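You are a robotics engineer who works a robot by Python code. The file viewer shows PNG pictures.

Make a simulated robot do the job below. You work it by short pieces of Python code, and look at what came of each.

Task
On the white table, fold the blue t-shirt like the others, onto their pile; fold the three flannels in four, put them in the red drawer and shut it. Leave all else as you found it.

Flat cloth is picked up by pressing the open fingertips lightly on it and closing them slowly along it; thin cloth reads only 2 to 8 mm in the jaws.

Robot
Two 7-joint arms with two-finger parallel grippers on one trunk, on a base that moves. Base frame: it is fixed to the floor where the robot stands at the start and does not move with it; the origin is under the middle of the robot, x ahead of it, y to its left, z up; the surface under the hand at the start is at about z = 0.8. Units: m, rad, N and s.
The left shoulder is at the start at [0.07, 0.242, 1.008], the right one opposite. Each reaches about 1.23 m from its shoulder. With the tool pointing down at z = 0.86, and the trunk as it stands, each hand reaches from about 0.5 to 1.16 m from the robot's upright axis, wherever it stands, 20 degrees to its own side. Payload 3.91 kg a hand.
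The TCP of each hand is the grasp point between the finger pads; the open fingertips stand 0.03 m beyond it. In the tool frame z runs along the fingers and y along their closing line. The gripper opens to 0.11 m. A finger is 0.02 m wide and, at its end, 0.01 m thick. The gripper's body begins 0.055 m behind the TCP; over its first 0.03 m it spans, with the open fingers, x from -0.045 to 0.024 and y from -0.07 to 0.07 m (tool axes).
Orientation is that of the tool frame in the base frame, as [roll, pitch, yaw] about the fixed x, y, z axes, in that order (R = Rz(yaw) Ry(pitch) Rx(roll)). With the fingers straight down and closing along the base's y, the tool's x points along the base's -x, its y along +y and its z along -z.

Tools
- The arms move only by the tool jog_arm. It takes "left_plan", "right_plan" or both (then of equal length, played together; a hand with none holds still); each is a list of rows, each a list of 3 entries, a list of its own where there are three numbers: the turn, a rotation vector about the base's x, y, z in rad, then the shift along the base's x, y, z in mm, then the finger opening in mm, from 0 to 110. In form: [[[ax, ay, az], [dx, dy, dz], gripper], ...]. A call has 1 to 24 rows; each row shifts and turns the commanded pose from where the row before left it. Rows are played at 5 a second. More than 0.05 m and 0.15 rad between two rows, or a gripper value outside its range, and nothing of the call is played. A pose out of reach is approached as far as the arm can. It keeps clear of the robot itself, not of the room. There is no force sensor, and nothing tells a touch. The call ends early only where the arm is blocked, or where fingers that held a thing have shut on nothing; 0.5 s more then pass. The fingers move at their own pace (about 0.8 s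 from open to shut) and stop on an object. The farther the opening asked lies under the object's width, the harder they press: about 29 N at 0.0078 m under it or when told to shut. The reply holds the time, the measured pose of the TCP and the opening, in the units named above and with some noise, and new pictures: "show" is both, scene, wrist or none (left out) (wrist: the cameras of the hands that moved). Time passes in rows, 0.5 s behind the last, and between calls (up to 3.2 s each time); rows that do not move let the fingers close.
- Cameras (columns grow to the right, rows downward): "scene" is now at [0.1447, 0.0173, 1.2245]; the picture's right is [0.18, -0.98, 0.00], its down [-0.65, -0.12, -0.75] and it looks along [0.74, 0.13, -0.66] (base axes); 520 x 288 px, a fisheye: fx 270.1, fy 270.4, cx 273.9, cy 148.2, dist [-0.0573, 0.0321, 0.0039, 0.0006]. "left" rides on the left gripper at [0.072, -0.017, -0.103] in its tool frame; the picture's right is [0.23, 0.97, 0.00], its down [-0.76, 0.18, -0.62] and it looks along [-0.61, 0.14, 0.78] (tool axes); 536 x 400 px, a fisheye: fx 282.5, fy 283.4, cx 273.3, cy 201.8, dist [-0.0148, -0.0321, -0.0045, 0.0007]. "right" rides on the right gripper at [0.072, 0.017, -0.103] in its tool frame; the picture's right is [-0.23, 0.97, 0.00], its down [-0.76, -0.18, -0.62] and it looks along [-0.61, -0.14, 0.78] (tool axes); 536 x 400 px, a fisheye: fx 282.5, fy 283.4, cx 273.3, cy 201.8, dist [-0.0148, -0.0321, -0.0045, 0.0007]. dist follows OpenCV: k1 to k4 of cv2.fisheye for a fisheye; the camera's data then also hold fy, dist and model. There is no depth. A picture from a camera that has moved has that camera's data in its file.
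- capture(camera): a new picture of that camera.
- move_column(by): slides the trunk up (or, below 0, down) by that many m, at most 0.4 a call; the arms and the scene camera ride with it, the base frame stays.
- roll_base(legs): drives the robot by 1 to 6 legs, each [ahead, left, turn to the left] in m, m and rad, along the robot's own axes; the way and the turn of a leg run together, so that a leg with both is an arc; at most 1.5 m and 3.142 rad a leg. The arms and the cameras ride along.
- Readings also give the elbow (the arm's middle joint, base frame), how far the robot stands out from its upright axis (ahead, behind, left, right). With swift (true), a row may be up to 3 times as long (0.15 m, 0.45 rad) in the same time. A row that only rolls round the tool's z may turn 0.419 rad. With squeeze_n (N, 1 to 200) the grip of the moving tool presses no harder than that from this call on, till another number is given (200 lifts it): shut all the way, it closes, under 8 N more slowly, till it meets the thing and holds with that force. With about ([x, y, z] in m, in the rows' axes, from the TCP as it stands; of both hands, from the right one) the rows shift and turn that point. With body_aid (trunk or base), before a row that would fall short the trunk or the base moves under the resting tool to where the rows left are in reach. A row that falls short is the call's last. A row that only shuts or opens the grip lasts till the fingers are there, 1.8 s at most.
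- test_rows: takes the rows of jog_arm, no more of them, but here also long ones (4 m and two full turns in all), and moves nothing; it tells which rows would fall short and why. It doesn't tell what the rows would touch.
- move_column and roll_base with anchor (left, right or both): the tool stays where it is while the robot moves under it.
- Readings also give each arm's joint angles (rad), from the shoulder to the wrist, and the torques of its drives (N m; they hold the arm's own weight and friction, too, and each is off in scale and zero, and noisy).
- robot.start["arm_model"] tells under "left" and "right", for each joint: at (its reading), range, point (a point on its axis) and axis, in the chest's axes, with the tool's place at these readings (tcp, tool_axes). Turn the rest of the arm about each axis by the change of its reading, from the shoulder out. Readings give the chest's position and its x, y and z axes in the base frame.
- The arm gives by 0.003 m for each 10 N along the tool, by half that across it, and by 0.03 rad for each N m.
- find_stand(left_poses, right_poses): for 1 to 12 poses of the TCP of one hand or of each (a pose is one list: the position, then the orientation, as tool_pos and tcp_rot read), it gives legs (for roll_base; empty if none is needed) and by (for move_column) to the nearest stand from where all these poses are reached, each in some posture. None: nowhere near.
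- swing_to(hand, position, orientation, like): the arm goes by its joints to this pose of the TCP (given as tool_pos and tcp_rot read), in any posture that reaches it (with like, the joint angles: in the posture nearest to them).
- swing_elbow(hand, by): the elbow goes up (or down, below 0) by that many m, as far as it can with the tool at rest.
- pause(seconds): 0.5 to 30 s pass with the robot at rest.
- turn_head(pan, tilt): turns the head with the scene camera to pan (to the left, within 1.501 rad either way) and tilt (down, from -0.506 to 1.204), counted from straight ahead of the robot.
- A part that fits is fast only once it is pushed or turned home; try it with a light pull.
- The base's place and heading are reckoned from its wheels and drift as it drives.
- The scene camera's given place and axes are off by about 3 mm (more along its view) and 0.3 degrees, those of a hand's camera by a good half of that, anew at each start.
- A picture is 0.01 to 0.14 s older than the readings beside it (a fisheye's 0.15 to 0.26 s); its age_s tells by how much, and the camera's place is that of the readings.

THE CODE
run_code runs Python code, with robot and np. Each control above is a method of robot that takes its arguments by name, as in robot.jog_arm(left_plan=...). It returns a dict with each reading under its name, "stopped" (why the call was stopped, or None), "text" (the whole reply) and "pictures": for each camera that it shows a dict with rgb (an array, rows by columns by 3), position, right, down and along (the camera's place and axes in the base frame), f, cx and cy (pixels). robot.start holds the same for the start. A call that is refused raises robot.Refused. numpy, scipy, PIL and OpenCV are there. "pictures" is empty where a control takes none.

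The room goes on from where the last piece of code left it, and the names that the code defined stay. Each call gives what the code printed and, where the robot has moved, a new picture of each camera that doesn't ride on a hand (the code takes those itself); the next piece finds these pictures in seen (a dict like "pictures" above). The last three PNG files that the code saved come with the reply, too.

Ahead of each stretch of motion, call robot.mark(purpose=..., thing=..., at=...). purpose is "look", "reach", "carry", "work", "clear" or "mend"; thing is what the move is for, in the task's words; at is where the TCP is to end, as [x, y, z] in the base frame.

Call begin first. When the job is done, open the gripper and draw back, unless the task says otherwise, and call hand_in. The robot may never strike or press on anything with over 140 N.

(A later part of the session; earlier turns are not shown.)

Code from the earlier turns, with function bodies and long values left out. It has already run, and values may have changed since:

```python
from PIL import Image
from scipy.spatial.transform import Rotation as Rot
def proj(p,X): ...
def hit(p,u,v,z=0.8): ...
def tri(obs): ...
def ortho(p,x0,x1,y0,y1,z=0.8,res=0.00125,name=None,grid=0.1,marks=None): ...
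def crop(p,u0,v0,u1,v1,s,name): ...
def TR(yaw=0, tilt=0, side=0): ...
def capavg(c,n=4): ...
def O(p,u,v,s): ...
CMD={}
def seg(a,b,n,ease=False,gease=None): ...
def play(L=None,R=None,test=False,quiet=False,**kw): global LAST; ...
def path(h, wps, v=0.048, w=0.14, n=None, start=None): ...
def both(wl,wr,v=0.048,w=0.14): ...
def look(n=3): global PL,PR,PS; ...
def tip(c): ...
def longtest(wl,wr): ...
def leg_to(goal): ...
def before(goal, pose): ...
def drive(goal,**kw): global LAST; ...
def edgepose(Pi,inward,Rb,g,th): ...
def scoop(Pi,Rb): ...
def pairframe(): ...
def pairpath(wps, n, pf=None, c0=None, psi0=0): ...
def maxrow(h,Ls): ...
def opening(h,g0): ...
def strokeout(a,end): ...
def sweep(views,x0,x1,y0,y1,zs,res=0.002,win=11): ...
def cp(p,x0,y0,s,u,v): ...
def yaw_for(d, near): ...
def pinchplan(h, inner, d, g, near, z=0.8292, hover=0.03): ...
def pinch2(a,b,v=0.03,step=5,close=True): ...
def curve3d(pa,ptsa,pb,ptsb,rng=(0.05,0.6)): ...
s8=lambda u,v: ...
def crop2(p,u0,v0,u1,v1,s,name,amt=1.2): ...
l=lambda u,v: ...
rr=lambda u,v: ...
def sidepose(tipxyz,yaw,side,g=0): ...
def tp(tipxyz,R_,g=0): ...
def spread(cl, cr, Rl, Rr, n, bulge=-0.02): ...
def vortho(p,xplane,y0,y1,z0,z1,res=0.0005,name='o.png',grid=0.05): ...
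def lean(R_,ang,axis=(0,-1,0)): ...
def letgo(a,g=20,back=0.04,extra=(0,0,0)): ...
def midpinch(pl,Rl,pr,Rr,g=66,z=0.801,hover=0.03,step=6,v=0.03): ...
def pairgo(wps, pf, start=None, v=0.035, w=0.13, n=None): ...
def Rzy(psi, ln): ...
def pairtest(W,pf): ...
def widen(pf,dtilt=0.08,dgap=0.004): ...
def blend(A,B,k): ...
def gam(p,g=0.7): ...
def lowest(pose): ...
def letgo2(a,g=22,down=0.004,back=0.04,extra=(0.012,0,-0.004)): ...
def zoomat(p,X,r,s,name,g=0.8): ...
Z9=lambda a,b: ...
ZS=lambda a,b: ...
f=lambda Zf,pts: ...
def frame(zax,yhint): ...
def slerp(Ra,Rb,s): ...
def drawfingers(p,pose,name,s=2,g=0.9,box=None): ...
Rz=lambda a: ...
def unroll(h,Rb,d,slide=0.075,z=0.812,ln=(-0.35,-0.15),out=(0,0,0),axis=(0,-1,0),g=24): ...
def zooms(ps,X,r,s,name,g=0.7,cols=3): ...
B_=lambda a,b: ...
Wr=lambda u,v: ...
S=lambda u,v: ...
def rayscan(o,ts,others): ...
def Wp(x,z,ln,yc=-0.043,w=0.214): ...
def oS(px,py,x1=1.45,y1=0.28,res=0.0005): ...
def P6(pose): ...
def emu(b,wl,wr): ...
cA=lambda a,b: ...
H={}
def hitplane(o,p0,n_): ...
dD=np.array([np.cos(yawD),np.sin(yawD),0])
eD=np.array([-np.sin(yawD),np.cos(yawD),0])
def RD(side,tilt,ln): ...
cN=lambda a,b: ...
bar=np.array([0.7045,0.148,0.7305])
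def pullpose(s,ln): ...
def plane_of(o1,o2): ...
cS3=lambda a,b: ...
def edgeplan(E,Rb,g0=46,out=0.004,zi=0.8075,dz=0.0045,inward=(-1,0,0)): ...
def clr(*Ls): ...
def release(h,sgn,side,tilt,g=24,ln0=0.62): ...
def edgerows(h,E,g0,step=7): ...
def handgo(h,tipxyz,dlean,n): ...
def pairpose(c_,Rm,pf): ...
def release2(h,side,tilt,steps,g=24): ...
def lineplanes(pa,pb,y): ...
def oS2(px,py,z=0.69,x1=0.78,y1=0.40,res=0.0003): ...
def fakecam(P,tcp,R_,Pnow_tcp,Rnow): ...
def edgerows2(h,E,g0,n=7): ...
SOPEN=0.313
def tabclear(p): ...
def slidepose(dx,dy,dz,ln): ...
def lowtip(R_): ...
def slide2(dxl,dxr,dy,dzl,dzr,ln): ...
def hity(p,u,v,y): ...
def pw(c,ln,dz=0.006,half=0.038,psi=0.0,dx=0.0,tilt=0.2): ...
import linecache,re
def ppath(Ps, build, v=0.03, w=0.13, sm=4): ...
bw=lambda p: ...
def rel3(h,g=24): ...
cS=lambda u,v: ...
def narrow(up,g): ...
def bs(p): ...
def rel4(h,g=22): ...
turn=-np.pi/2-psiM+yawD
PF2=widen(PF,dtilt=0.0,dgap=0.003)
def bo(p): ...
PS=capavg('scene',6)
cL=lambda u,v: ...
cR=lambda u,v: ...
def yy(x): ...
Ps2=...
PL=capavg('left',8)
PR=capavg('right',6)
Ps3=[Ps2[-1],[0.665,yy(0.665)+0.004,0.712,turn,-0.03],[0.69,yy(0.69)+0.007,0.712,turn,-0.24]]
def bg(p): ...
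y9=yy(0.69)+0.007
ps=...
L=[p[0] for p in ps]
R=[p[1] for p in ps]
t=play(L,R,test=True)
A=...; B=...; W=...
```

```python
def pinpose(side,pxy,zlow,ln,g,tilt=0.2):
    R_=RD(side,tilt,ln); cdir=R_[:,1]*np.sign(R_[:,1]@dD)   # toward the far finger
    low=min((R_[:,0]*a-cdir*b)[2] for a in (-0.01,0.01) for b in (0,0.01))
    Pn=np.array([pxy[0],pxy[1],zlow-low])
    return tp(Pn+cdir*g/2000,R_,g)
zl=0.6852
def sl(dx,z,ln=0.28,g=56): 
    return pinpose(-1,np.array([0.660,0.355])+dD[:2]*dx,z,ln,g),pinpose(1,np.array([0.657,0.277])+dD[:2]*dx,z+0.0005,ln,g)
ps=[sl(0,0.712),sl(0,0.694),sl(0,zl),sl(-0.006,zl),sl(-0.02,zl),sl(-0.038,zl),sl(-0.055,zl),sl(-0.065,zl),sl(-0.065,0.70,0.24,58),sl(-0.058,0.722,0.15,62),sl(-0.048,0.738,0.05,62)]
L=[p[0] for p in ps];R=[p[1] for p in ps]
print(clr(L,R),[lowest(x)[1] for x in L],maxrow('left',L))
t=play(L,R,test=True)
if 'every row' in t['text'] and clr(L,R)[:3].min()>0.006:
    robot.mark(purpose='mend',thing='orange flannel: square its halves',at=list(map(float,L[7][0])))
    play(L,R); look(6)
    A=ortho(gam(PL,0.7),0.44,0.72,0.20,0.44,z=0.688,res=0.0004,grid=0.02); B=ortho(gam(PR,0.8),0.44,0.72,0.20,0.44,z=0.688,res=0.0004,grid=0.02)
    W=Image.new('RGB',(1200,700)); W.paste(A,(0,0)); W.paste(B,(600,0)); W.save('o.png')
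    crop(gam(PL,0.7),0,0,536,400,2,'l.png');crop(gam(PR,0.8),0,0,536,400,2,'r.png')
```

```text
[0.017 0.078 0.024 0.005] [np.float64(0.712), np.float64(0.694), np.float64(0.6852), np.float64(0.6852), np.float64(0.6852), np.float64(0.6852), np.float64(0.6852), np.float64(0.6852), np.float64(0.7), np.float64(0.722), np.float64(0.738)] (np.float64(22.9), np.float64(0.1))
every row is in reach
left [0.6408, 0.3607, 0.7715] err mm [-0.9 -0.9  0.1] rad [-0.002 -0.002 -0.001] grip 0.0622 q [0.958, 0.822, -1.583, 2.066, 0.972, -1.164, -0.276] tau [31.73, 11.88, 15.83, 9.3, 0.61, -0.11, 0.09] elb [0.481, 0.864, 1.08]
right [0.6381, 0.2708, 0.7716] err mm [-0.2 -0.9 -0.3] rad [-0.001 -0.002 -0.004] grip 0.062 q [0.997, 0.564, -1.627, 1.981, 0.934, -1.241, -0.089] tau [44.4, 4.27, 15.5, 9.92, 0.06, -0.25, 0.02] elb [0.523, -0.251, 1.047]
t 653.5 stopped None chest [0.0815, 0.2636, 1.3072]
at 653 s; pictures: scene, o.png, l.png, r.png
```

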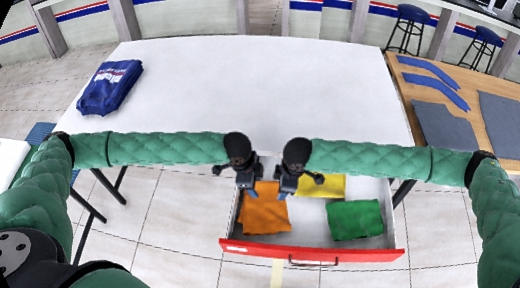

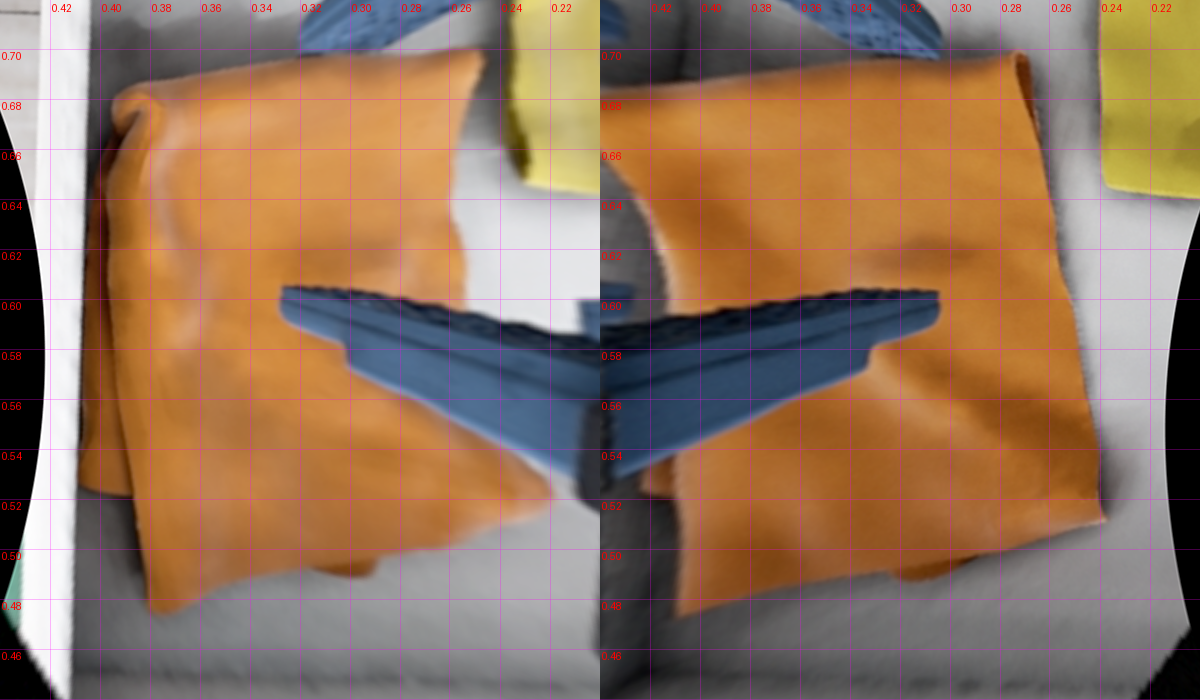

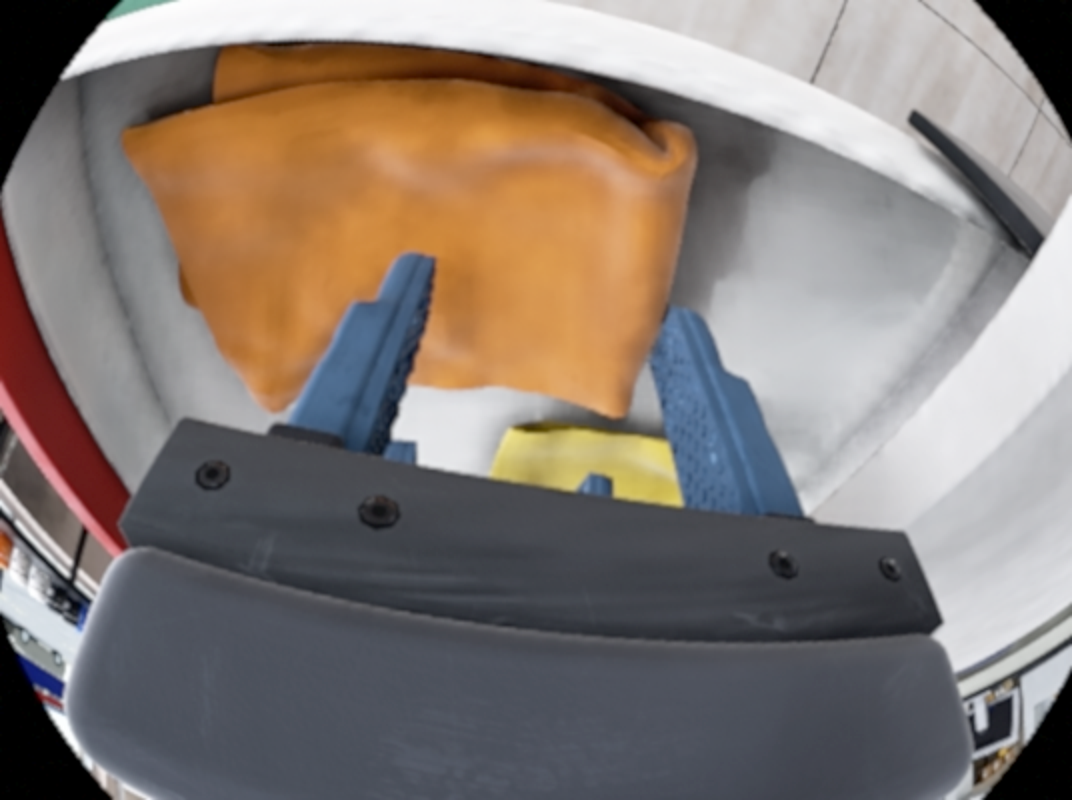

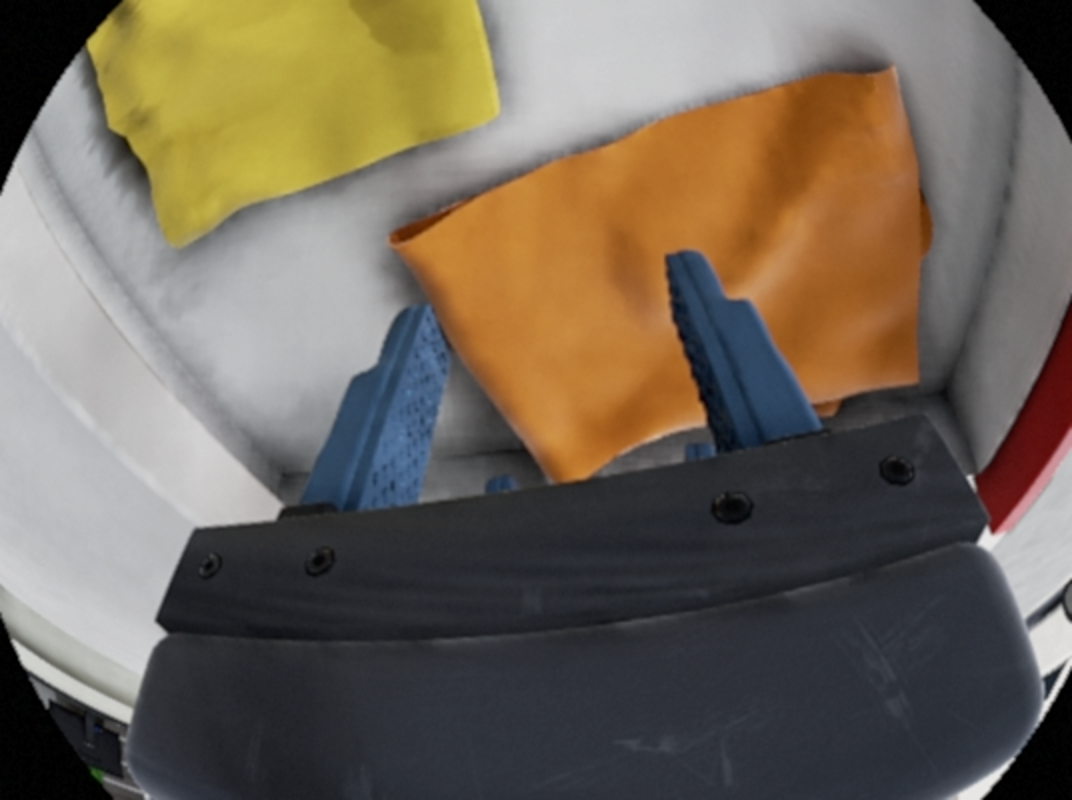

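```python
an=0.03; g0=56
RlF=Rot.from_euler('z',an).as_matrix()@TR(-np.pi/2,0.16)
EL=edgeplan([0.684,0.367],RlF,g0=g0,out=0.005,zi=0.6868,dz=0.0022,inward=(-np.cos(an),-np.sin(an),0))
L=seg(CMD['left'],EL(g0,0.03),2)+[EL(g0,0.014),EL(g0,0.004),EL(g0)]+[EL(g) for g in np.linspace(g0,22,7)[1:]]
print(clr(L),[lowest(x)[1] for x in L],maxrow('left',L))
t=play(L,None,test=True)
if 'every row' in t['text'] and clr(L)[:3].min()>0.006:
    robot.mark(purpose='mend',thing='orange flannel: square its halves',at=list(map(float,L[-1][0])))
    play(L,None); look(6)
    A=ortho(gam(PL,0.7),0.44,0.72,0.20,0.44,z=0.688,res=0.0004,grid=0.02); B=ortho(gam(PR,0.8),0.44,0.72,0.20,0.44,z=0.688,res=0.0004,grid=0.02)
    W=Image.new('RGB',(1200,700)); W.paste(A,(0,0)); W.paste(B,(600,0)); W.save('o.png')
    crop(gam(PL,0.7),0,0,536,400,2,'l.png');crop(gam(PR,0.8),0,0,536,400,2,'r.png')
```

```text
[0.013 0.134 0.021 0.002] [np.float64(0.7268), np.float64(0.7126), np.float64(0.6966), np.float64(0.6866), np.float64(0.6826), np.float64(0.6826), np.float64(0.6825), np.float64(0.6824), np.float64(0.6824), np.float64(0.6822), np.float64(0.682)] (np.float64(17.2), np.float64(0.059))
every row is in reach
left [0.6467, 0.3693, 0.7154] err mm [-0.1 -1.4  0.2] rad [-0.003 -0.004  0.002] grip 0.0212 q [0.92, 0.777, -1.585, 1.925, 1.094, -1.178, -0.311] tau [31.52, 12.08, 14.18, 9.05, 0.84, -0.09, 0.03] elb [0.484, 0.846, 1.058]
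right [0.6379, 0.2707, 0.7719] err mm [-0.4 -1.   0. ] rad [-0.001 -0.003 -0.004] grip 0.062 q [0.997, 0.564, -1.627, 1.981, 0.932, -1.239, -0.089] tau [43.68, 3.77, 14.8, 11.47, 0.1, 0.06, -0.18] elb [0.523, -0.251, 1.047]
t 656.7 stopped None chest [0.0807, 0.2635, 1.3073]
at 657 s; pictures: scene, o.png, l.png, r.png
```

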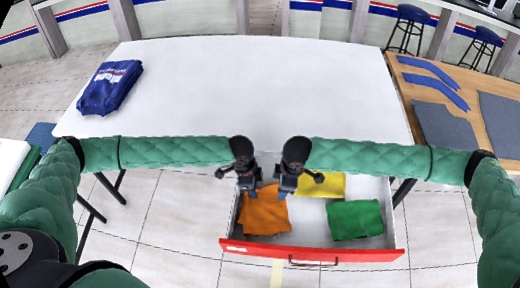

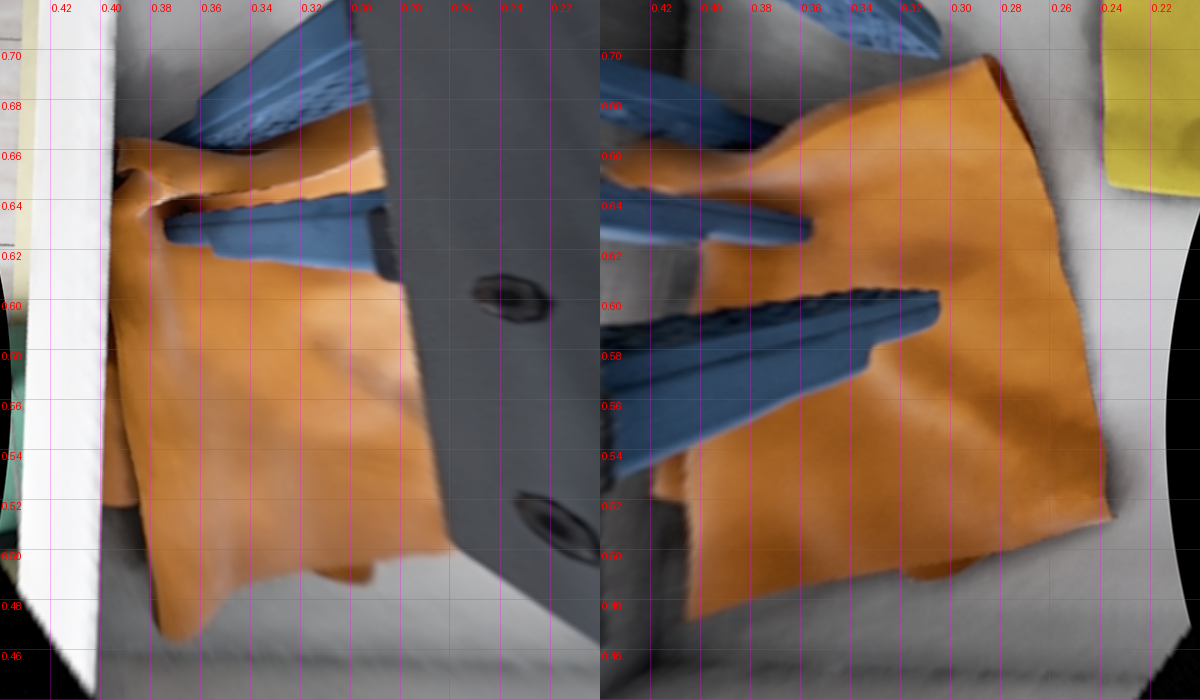

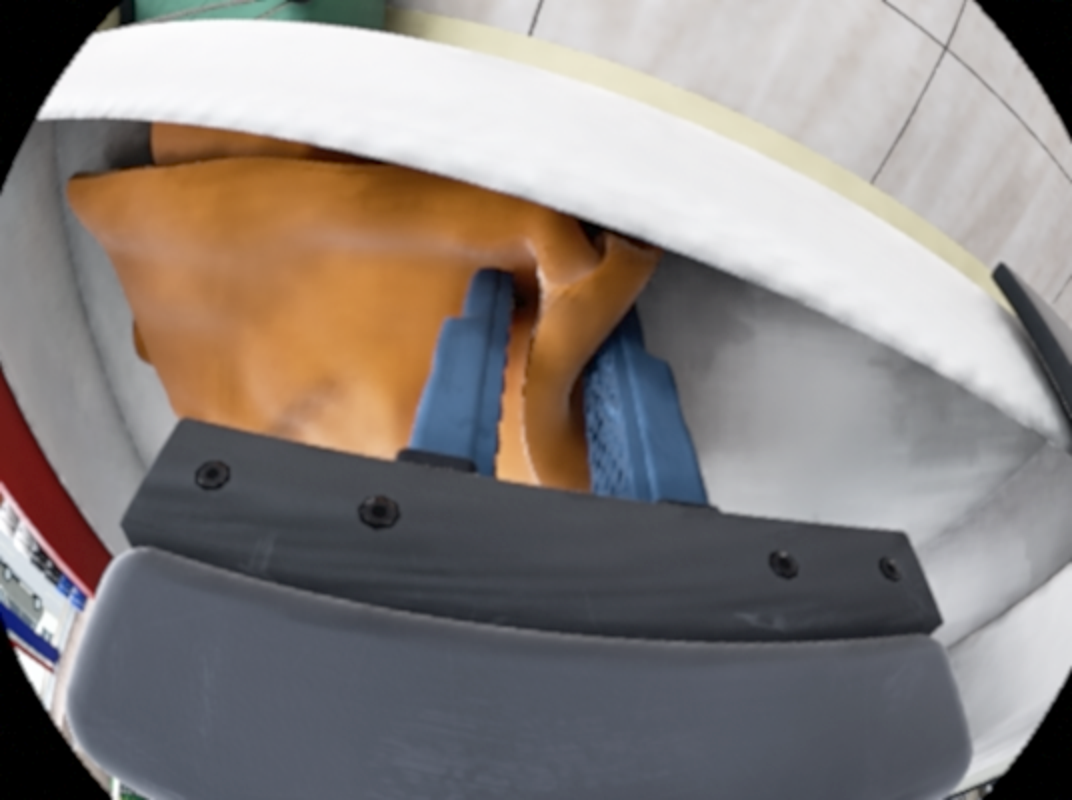

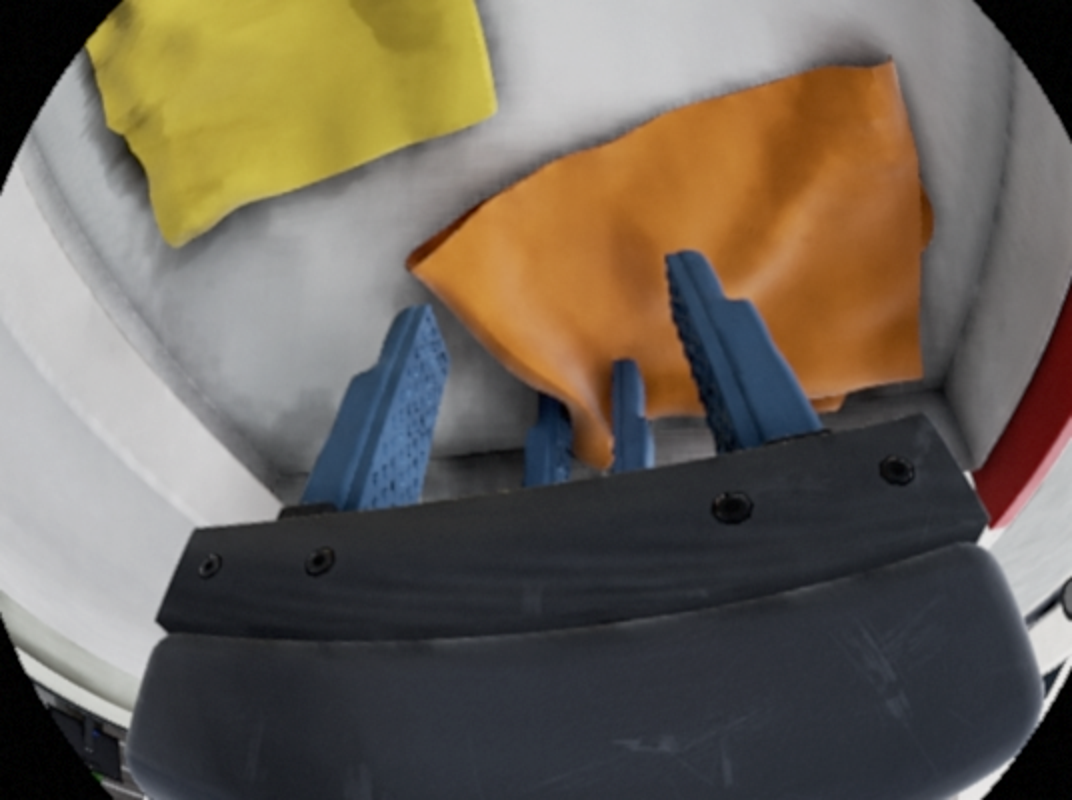

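```python
def presspose(pxy,zlow,ln,tilt=0.2,side=1):
    R_=RD(side,tilt,ln); return tp([pxy[0],pxy[1],zlow-lowtip(R_)],R_,0)
p0=np.array([0.532,0.262]); piv=np.array([0.635,0.372])
def arc(th): 
    c_,s_=np.cos(-th),np.sin(-th); d_=p0-piv; return piv+np.array([c_*d_[0]-s_*d_[1],s_*d_[0]+c_*d_[1]])
print(arc(0.1),arc(0.2))
zr=0.6829
R=path('right',[presspose([0.56,0.262],0.73,-0.2),presspose(p0,0.70,-0.3)],v=0.03)+[presspose(p0,0.688,-0.3),presspose(p0,zr,-0.3)]
R+=[presspose(arc(th),zr,-0.3) for th in (0.03,0.08,0.13,0.18,0.21)]
L=[EL(g) for g in (30,40,50,58)]; L+=[L[-1]]*(len(R)-4)
print(len(R),clr(L),clr(R),maxrow('right',R))
t=play(L,R,test=True)
if 'every row' in t['text'] and clr(L,R)[:3].min()>0.006:
    robot.mark(purpose='mend',thing='orange flannel: square its halves',at=list(map(float,R[-1][0])))
    play(L,R); look(6)
    A=ortho(gam(PL,0.7),0.44,0.72,0.20,0.44,z=0.688,res=0.0004,grid=0.02); B=ortho(gam(PR,0.8),0.44,0.72,0.20,0.44,z=0.688,res=0.0004,grid=0.02)
    W=Image.new('RGB',(1200,700)); W.paste(A,(0,0)); W.paste(B,(600,0)); W.save('o.png')
    crop(gam(PL,0.7),0,0,536,400,2,'l.png');crop(gam(PR,0.8),0,0,536,400,2,'r.png')
```

```text
[0.5215329  0.27283238] [0.51219952 0.28465562]
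12 [0.012 0.136 0.023 0.002] [0.06  0.026 0.106 0.003] (np.float64(24.9), np.float64(0.086))
every row is in reach
left [0.663, 0.3695, 0.7154] err mm [ 0.  -1.7  0.1] rad [-0.001  0.     0.   ] grip 0.0578 q [0.934, 0.773, -1.595, 1.918, 1.045, -1.157, -0.302] tau [31.92, 11.72, 14.22, 8.83, 0.63, -0.16, 0.05] elb [0.4891, 0.844, 1.061]
right [0.5194, 0.2783, 0.716] err mm [-0.4 -1.3  0.2] rad [ 0.003 -0.004 -0.004] grip 0.0 q [0.881, 0.557, -1.656, 1.979, 1.157, -1.236, -0.101] tau [38.27, 2.76, 13.44, 11.7, 0.62, -0.08, -0.3] elb [0.491, -0.247, 1.0]
t 659.8 stopped None chest [0.0802, 0.2634, 1.306]
at 660 s; pictures: scene, o.png, l.png, r.png
```

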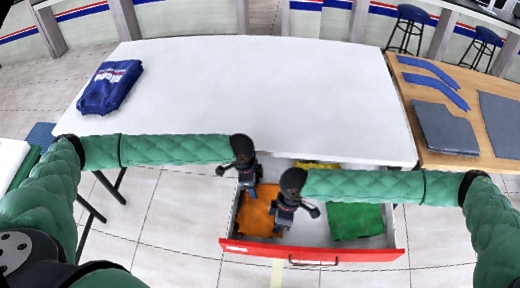

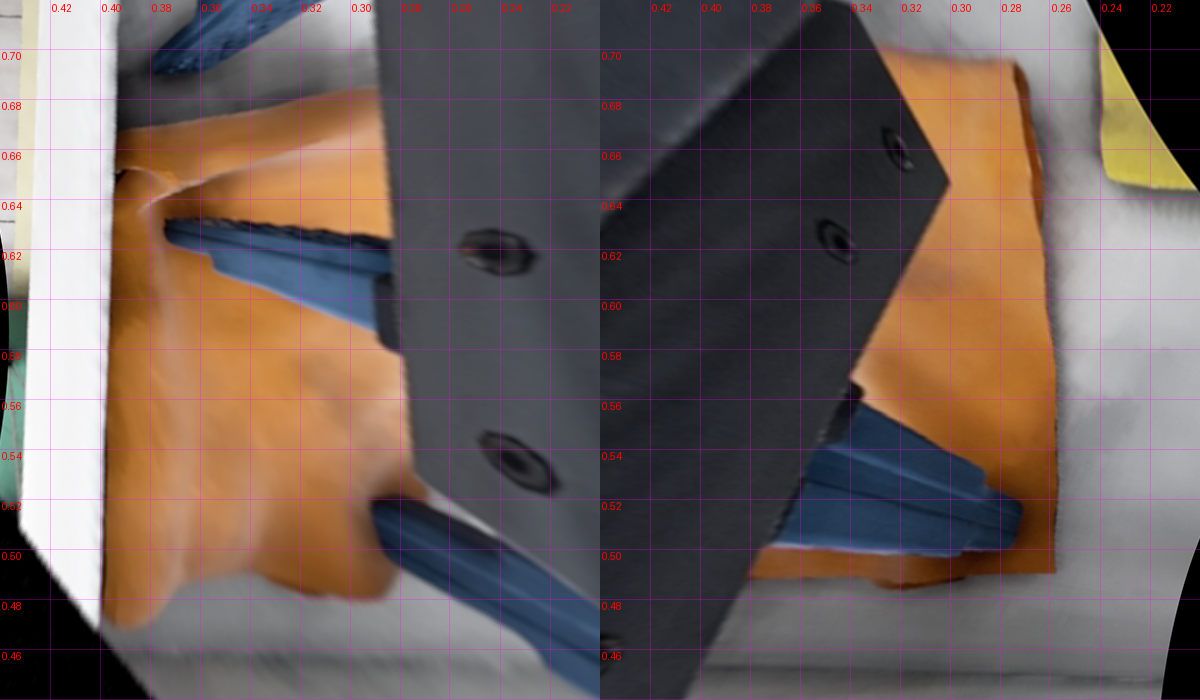

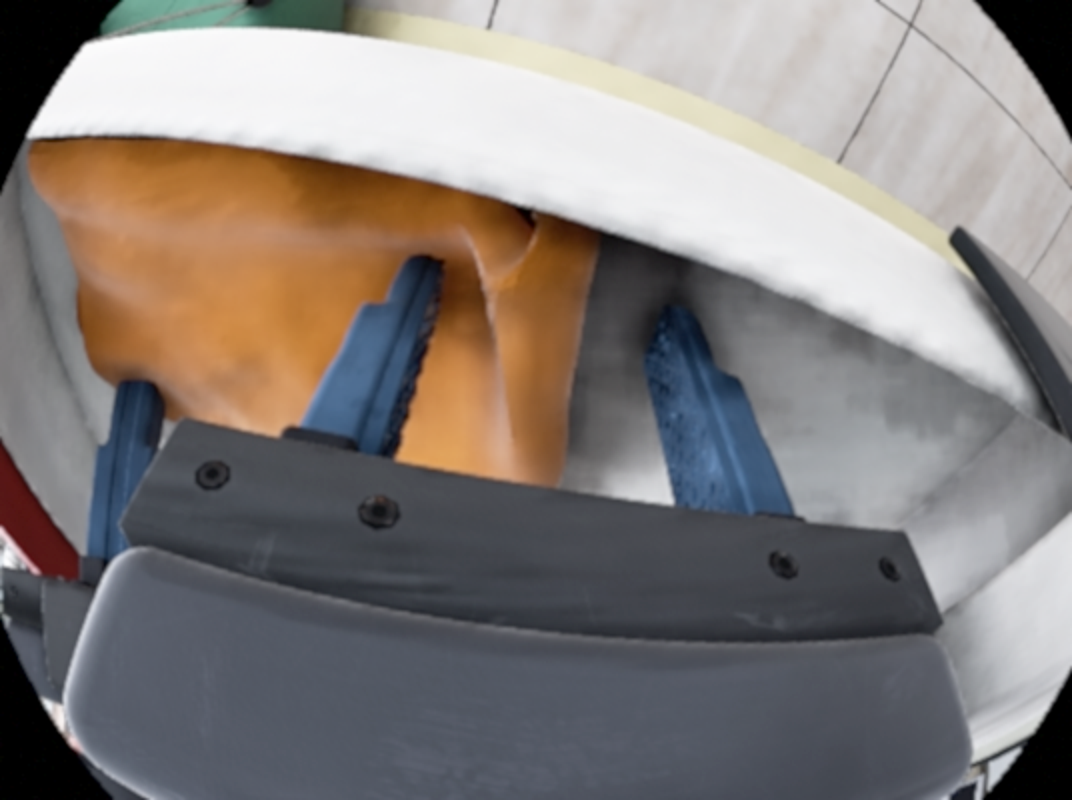

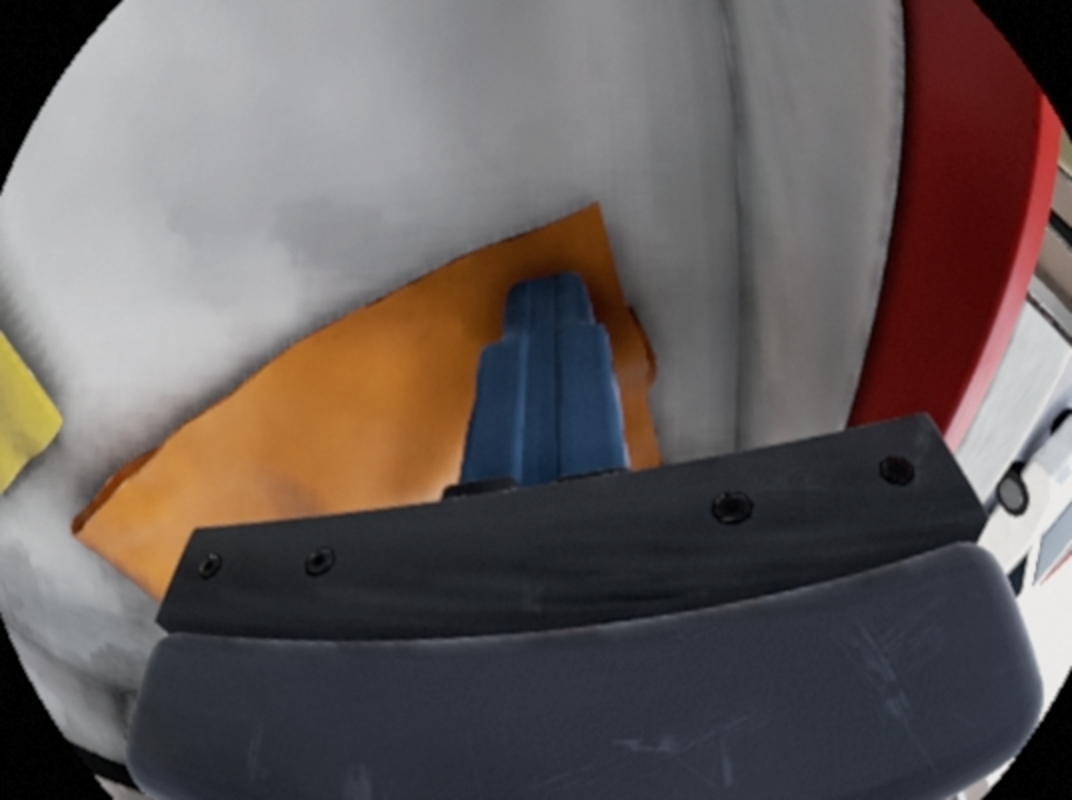

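```python
a,b=tip(CMD['left']),tip(CMD['right'])
wl=[tp(a+[0,0,0.045],lean(RlF,0.0),58),tp([0.64,0.385,0.80],lean(RlF,0.05),58),tp([0.61,0.42,0.88],RD(-1,0.15,0.0),58)]
wr=[tp(b+[0.002,0,0.045],RD(1,0.2,-0.27),0),tp([0.51,0.25,0.80],RD(1,0.15,-0.15),0),tp([0.47,0.19,0.855],RD(1,0.05,-0.03),10)]
L,R=both(wl,wr,v=0.035)
print(len(R),clr(L),clr(R),maxrow('right',R))
t=play(L,R,test=True)
if 'every row' in t['text'] and clr(L,R)[:3].min()>0.006:
    robot.mark(purpose='clear',thing='orange flannel',at=list(map(float,L[-1][0])))
    play(L,R); look(6)
    ortho(gam(PS,0.9),0.42,0.84,-0.12,0.44,z=0.69,res=0.0005,name='s.png',grid=0.05)
```

```text
7 [0.015 0.146 0.029 0.03 ] [0.132 0.041 0.114 0.029] (np.float64(33.0), np.float64(0.057))
every row is in reach
left [0.6106, 0.423, 0.9096] err mm [ 0.4 -1.5 -0.1] rad [-0.    -0.006 -0.003] grip 0.0578 q [1.089, 0.988, -1.503, 2.281, 1.18, -1.342, -0.281] tau [28.67, 12.47, 15.63, 7.34, 0.72, -0.18, 0.09] elb [0.452, 0.925, 1.158]
right [0.4707, 0.1873, 0.8851] err mm [-0.1 -1.2  0.2] rad [ 0.001 -0.     0.001] grip 0.0094 q [1.051, 0.723, -1.66, 2.424, 1.004, -1.532, 0.147] tau [36.89, 8.99, 12.03, 10.03, 0.12, -0.08, -0.29] elb [0.494, -0.323, 1.091]
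t 661.8 stopped None chest [0.0794, 0.2633, 1.3072]
at 662 s; pictures: scene, l.png, r.png, s.png
```

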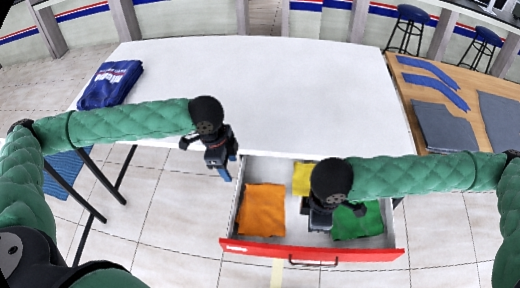

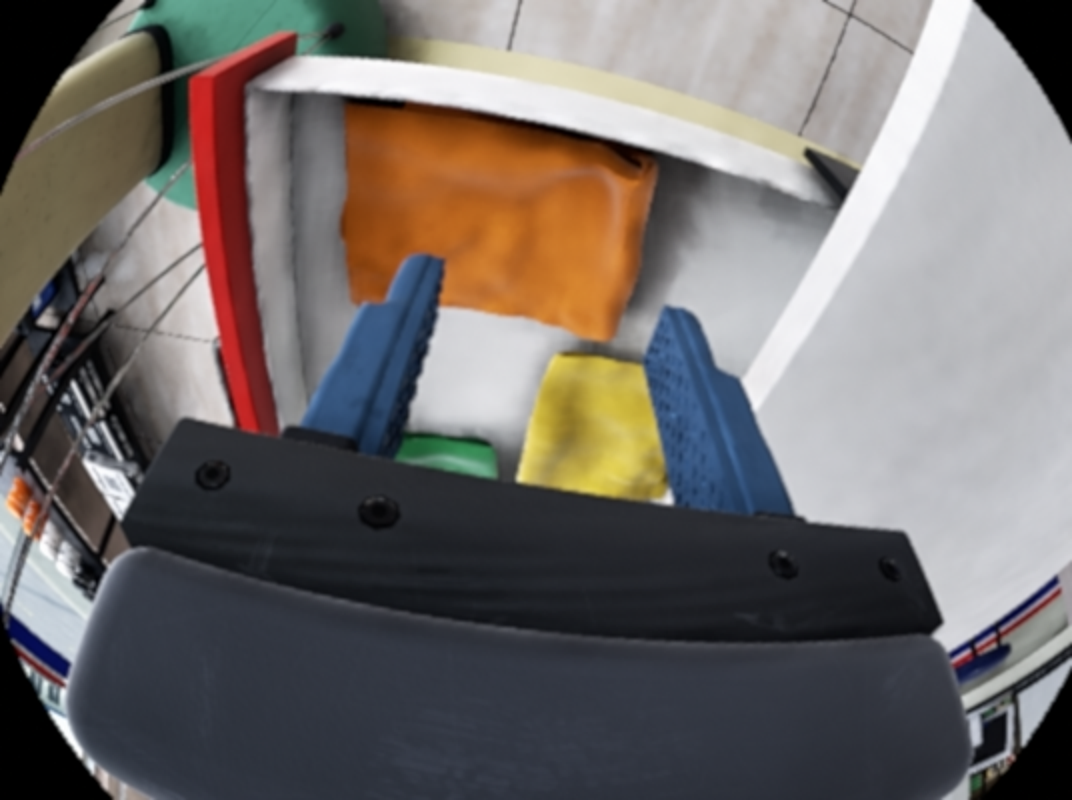

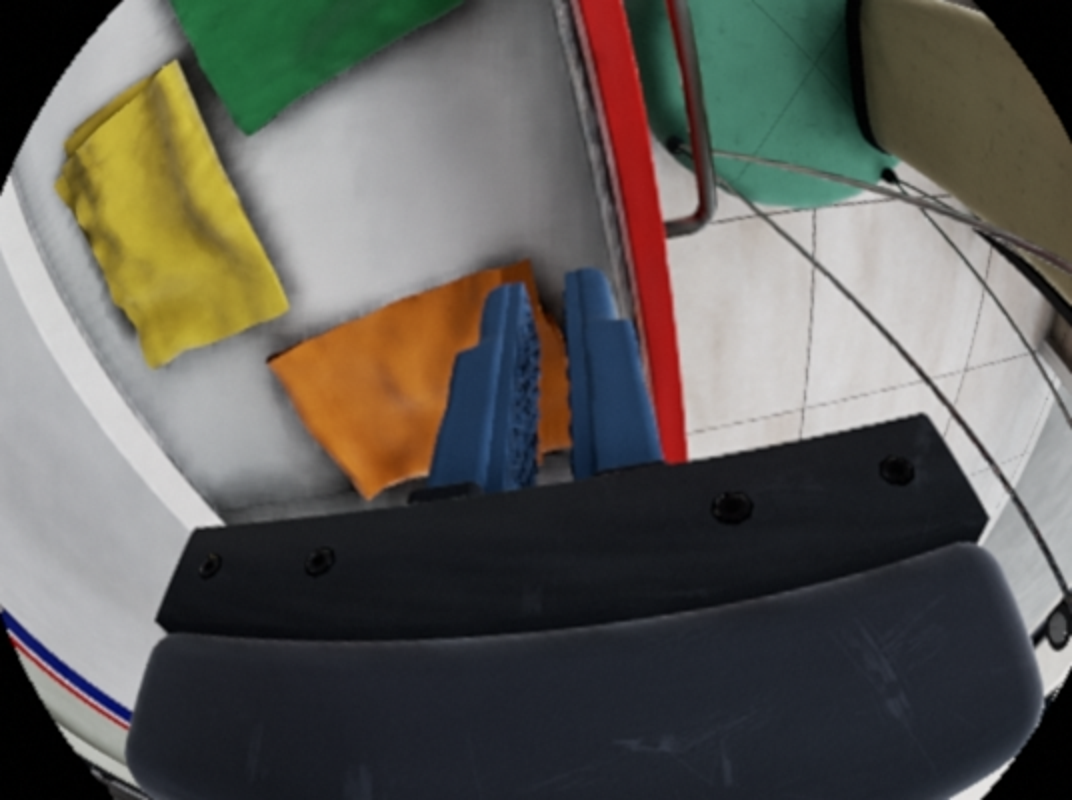

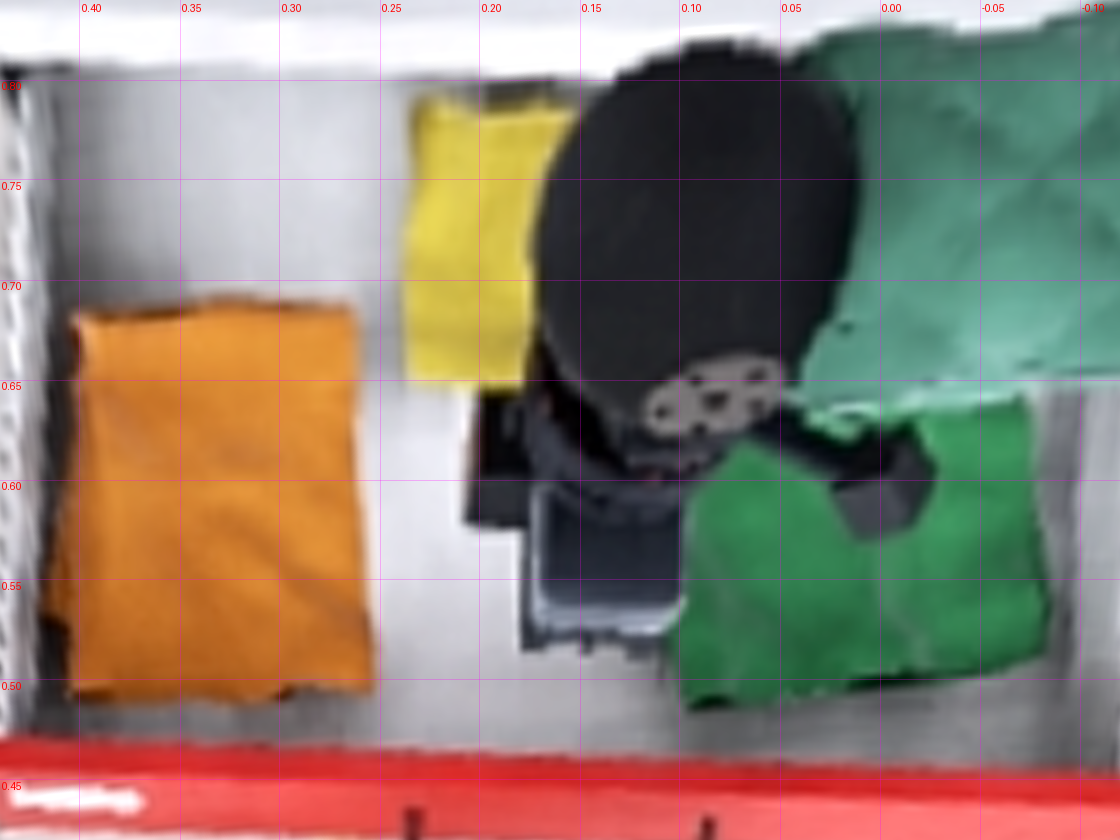

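```python
print('nose L',tri([O(PL,645,168,2),O(PR,370,497,2)]))
print('nose R',tri([O(PL,612,340,2),O(PR,270,360,2)]))
print('yellow far-left',tri([O(PR,155,365,2),(PS,*proj(PS,np.array([0.791,0.228,0.69])))]))
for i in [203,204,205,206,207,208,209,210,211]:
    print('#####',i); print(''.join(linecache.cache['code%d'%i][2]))
print(bar,SOPEN)
```

```text
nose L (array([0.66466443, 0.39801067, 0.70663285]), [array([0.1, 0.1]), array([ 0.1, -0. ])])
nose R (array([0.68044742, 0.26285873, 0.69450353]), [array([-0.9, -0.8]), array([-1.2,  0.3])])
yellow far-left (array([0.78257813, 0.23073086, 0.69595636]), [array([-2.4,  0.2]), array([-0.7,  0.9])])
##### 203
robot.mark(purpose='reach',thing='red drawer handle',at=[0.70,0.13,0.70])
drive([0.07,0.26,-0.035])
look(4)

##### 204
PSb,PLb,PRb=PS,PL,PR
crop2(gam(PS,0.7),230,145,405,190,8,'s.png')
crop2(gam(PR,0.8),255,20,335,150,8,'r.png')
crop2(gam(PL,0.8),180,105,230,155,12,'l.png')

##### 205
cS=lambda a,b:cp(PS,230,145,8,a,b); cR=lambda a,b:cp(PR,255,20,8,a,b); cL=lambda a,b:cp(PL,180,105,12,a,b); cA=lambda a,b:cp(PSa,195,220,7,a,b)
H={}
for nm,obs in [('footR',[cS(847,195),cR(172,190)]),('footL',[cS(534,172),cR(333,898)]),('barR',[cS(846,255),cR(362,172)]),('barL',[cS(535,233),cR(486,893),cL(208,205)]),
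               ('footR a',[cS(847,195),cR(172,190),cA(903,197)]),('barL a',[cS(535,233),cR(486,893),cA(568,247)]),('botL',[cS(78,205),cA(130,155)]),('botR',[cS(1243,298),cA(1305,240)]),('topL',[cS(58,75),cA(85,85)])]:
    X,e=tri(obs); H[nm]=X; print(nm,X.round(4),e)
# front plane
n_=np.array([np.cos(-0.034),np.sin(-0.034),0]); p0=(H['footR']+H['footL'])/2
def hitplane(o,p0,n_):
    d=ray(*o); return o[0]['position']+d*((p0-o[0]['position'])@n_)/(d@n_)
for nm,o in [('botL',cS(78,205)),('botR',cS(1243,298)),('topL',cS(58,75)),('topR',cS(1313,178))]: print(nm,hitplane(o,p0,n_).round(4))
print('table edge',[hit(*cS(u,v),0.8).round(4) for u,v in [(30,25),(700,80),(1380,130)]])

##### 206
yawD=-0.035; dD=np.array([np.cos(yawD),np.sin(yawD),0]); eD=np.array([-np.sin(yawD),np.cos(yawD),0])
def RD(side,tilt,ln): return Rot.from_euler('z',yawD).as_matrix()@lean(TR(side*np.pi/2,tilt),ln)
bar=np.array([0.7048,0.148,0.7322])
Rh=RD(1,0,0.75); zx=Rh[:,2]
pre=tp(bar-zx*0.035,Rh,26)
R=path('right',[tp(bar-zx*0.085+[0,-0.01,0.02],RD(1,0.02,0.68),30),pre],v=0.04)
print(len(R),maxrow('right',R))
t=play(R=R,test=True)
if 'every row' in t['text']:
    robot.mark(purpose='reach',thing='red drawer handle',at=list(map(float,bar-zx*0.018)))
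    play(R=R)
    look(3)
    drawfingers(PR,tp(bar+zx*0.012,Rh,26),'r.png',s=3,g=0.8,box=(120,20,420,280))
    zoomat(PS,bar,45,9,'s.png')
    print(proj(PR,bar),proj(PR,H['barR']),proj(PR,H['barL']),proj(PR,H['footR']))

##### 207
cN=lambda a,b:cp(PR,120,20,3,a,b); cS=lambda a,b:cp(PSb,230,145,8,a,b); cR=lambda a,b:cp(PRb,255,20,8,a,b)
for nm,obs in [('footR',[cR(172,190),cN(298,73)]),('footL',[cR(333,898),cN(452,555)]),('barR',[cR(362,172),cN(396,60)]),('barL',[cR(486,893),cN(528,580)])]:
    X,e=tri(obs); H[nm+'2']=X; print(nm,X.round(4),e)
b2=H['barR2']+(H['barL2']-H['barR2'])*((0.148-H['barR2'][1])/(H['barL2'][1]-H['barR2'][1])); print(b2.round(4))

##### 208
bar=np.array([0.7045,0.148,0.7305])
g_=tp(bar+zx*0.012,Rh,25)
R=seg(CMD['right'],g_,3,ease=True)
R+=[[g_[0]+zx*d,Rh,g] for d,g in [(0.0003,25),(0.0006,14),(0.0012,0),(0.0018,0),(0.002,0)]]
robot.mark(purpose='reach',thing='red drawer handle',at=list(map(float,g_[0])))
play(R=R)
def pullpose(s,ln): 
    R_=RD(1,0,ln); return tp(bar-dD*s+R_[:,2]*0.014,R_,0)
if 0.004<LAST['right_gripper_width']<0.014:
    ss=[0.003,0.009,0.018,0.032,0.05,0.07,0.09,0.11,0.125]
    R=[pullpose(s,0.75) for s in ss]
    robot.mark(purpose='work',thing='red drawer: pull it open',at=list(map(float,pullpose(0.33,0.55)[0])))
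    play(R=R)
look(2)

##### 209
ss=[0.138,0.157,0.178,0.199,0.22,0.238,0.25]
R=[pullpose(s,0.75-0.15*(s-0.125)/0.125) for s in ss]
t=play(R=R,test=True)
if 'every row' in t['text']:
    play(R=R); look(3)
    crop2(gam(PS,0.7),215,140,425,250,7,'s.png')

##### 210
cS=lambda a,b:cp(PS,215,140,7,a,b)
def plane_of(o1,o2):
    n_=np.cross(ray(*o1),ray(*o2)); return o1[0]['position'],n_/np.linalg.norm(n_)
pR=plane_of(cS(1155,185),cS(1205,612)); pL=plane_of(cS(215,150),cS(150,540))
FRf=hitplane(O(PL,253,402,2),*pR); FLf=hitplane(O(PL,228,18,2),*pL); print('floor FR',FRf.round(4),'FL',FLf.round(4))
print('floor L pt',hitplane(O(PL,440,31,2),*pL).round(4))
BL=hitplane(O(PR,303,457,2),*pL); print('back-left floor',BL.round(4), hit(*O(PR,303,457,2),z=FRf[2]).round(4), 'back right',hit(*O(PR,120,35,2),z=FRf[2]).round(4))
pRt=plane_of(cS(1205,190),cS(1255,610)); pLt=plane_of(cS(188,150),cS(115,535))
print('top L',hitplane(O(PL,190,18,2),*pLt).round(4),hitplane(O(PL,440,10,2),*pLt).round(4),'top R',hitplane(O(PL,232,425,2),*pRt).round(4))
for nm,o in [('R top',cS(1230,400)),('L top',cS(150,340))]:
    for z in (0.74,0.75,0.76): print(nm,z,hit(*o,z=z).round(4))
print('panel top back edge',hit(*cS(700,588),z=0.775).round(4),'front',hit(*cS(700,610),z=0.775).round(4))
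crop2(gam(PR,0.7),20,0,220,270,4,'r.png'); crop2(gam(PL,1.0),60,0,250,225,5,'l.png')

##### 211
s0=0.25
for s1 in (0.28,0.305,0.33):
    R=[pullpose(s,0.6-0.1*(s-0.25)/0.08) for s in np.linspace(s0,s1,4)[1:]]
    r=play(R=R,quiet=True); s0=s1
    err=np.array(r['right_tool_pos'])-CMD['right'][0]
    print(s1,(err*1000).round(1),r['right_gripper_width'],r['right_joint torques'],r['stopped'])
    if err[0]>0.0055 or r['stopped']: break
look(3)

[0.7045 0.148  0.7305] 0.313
at 662 s; pictures: none, as the robot has not moved
```

```python
for uv in [(624,5),(665,230),(686,455)]:
    X=hit(*O(PR,*uv,2),z=0.775); print(X.round(4),((X-np.array([0.743,0.16,0]))@dD).round(4))
for uv in [(191,80),(215,300)]:
    X=hit(*O(PL,*uv,2),z=0.775); print(X.round(4),((X-np.array([0.743,0.16,0]))@dD).round(4))
print({k:v.round(4) for k,v in H.items()})
face0=(H['footR2']+H['footL2'])/2; print('shut face u',(face0-np.array([0.743,0.16,0]))@dD)
def pushpose(u,ln,z=0.757,v=0.03,tilt=0.0):
    # the far fingertip's outer edge at distance u from the table-edge line
    R_=RD(1,tilt,ln); c_=R_[:,1]*np.sign(R_[:,1]@dD)
    P_=np.array([0.743,0.16,z])+dD*u+eD*v
    return tp(P_-c_*0.01,R_,0)
wr=[tp([0.405,0.2,0.835],RD(1,-0.03,0.0),0),pushpose(-0.345,0.12,0.785),pushpose(-0.338,0.3),pushpose(-0.25,0.45),pushpose(-0.15,0.6),pushpose(-0.01,0.7)]
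longtest(None,wr)
```

```text
[0.4203 0.118  0.775 ] -0.321
[0.4236 0.2118 0.775 ] -0.321
[0.4299 0.3468 0.775 ] -0.3195
[0.4375 0.4472 0.775 ] -0.3153
[0.435  0.3151 0.775 ] -0.3132
{'footR': array([0.733 , 0.0855, 0.7334]), 'footL': array([0.738 , 0.2246, 0.7313]), 'barR': array([0.7026, 0.0881, 0.7331]), 'barL': array([0.7076, 0.226 , 0.7312]), 'footR a': array([0.7338, 0.0848, 0.7341]), 'barL a': array([0.7077, 0.2248, 0.7333]), 'botL': array([0.7534, 0.4354, 0.6617]), 'botR': array([ 0.7311, -0.1282,  0.6641]), 'topL': array([0.7502, 0.4323, 0.7687]), 'footR2': array([0.7318, 0.0839, 0.7319]), 'footL2': array([0.737 , 0.2224, 0.7301]), 'barR2': array([0.7018, 0.0869, 0.7308]), 'barL2': array([0.7096, 0.2249, 0.7285])}
shut face u -0.008320140424973664
every row is in reach
at 662 s; pictures: scene
```

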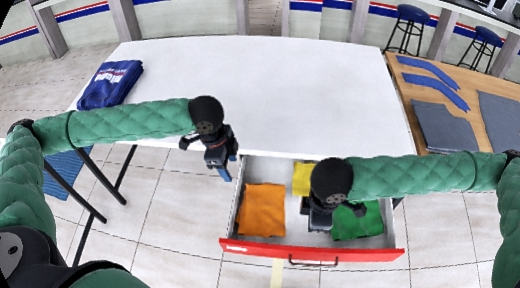

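```python
zP=0.755
Ra=path('right',[tp([0.405,0.2,0.825],RD(1,-0.03,0.0),0),pushpose(-0.347,0.12,0.78),pushpose(-0.333,0.28,zP)],v=0.03,w=0.1)
La=path('left',[tp([0.58,0.52,0.97],RD(-1,0.1,0.0),58)],n=len(Ra))
us=[-0.325,-0.318,-0.308,-0.292,-0.27,-0.245,-0.218,-0.19,-0.162,-0.135,-0.11,-0.087,-0.067,-0.051,-0.039,-0.032]
Rp=[pushpose(u,0.28+0.42*(u+0.333)/0.30,zP) for u in us]
print(len(Ra),clr(Ra),maxrow('right',Ra+Rp))
t=play(La+[La[-1]]*len(Rp),Ra+Rp,test=True)
if 'every row' in t['text']:
    robot.mark(purpose='reach',thing='front of the red drawer',at=list(map(float,Ra[-1][0])))
    play(La,Ra,quiet=True)
    robot.mark(purpose='work',thing='red drawer: push it shut',at=list(map(float,pushpose(-0.008,0.7,zP)[0])))
    r=play(None,Rp); look(4)
```

```text
7 [0.256 0.009 0.21  0.069] (np.float64(27.2), np.float64(0.081))
every row is in reach
left [0.5799, 0.5221, 0.9994] err mm [-0.2 -0.9 -0.5] rad [-0.003 -0.001  0.   ] grip 0.0578 q [1.185, 1.227, -1.436, 2.412, 1.346, -1.419, -0.394] tau [23.43, 12.62, 15.29, 5.23, 0.59, -0.17, 0.09] elb [0.365, 0.993, 1.231]
right [0.6816, 0.1926, 0.7725] err mm [-3.5  0.6  1. ] rad [0.002 0.012 0.005] grip 0.0 q [1.075, 0.623, -1.857, 2.066, 0.206, -1.375, 0.199] tau [46.73, 8.78, 16.13, 6.34, -1.73, -1.39, -0.28] elb [0.523, -0.28, 1.079]
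t 667.0 stopped None chest [0.0786, 0.2651, 1.3068]
at 667 s; pictures: scene, l.png, r.png, s.png
```

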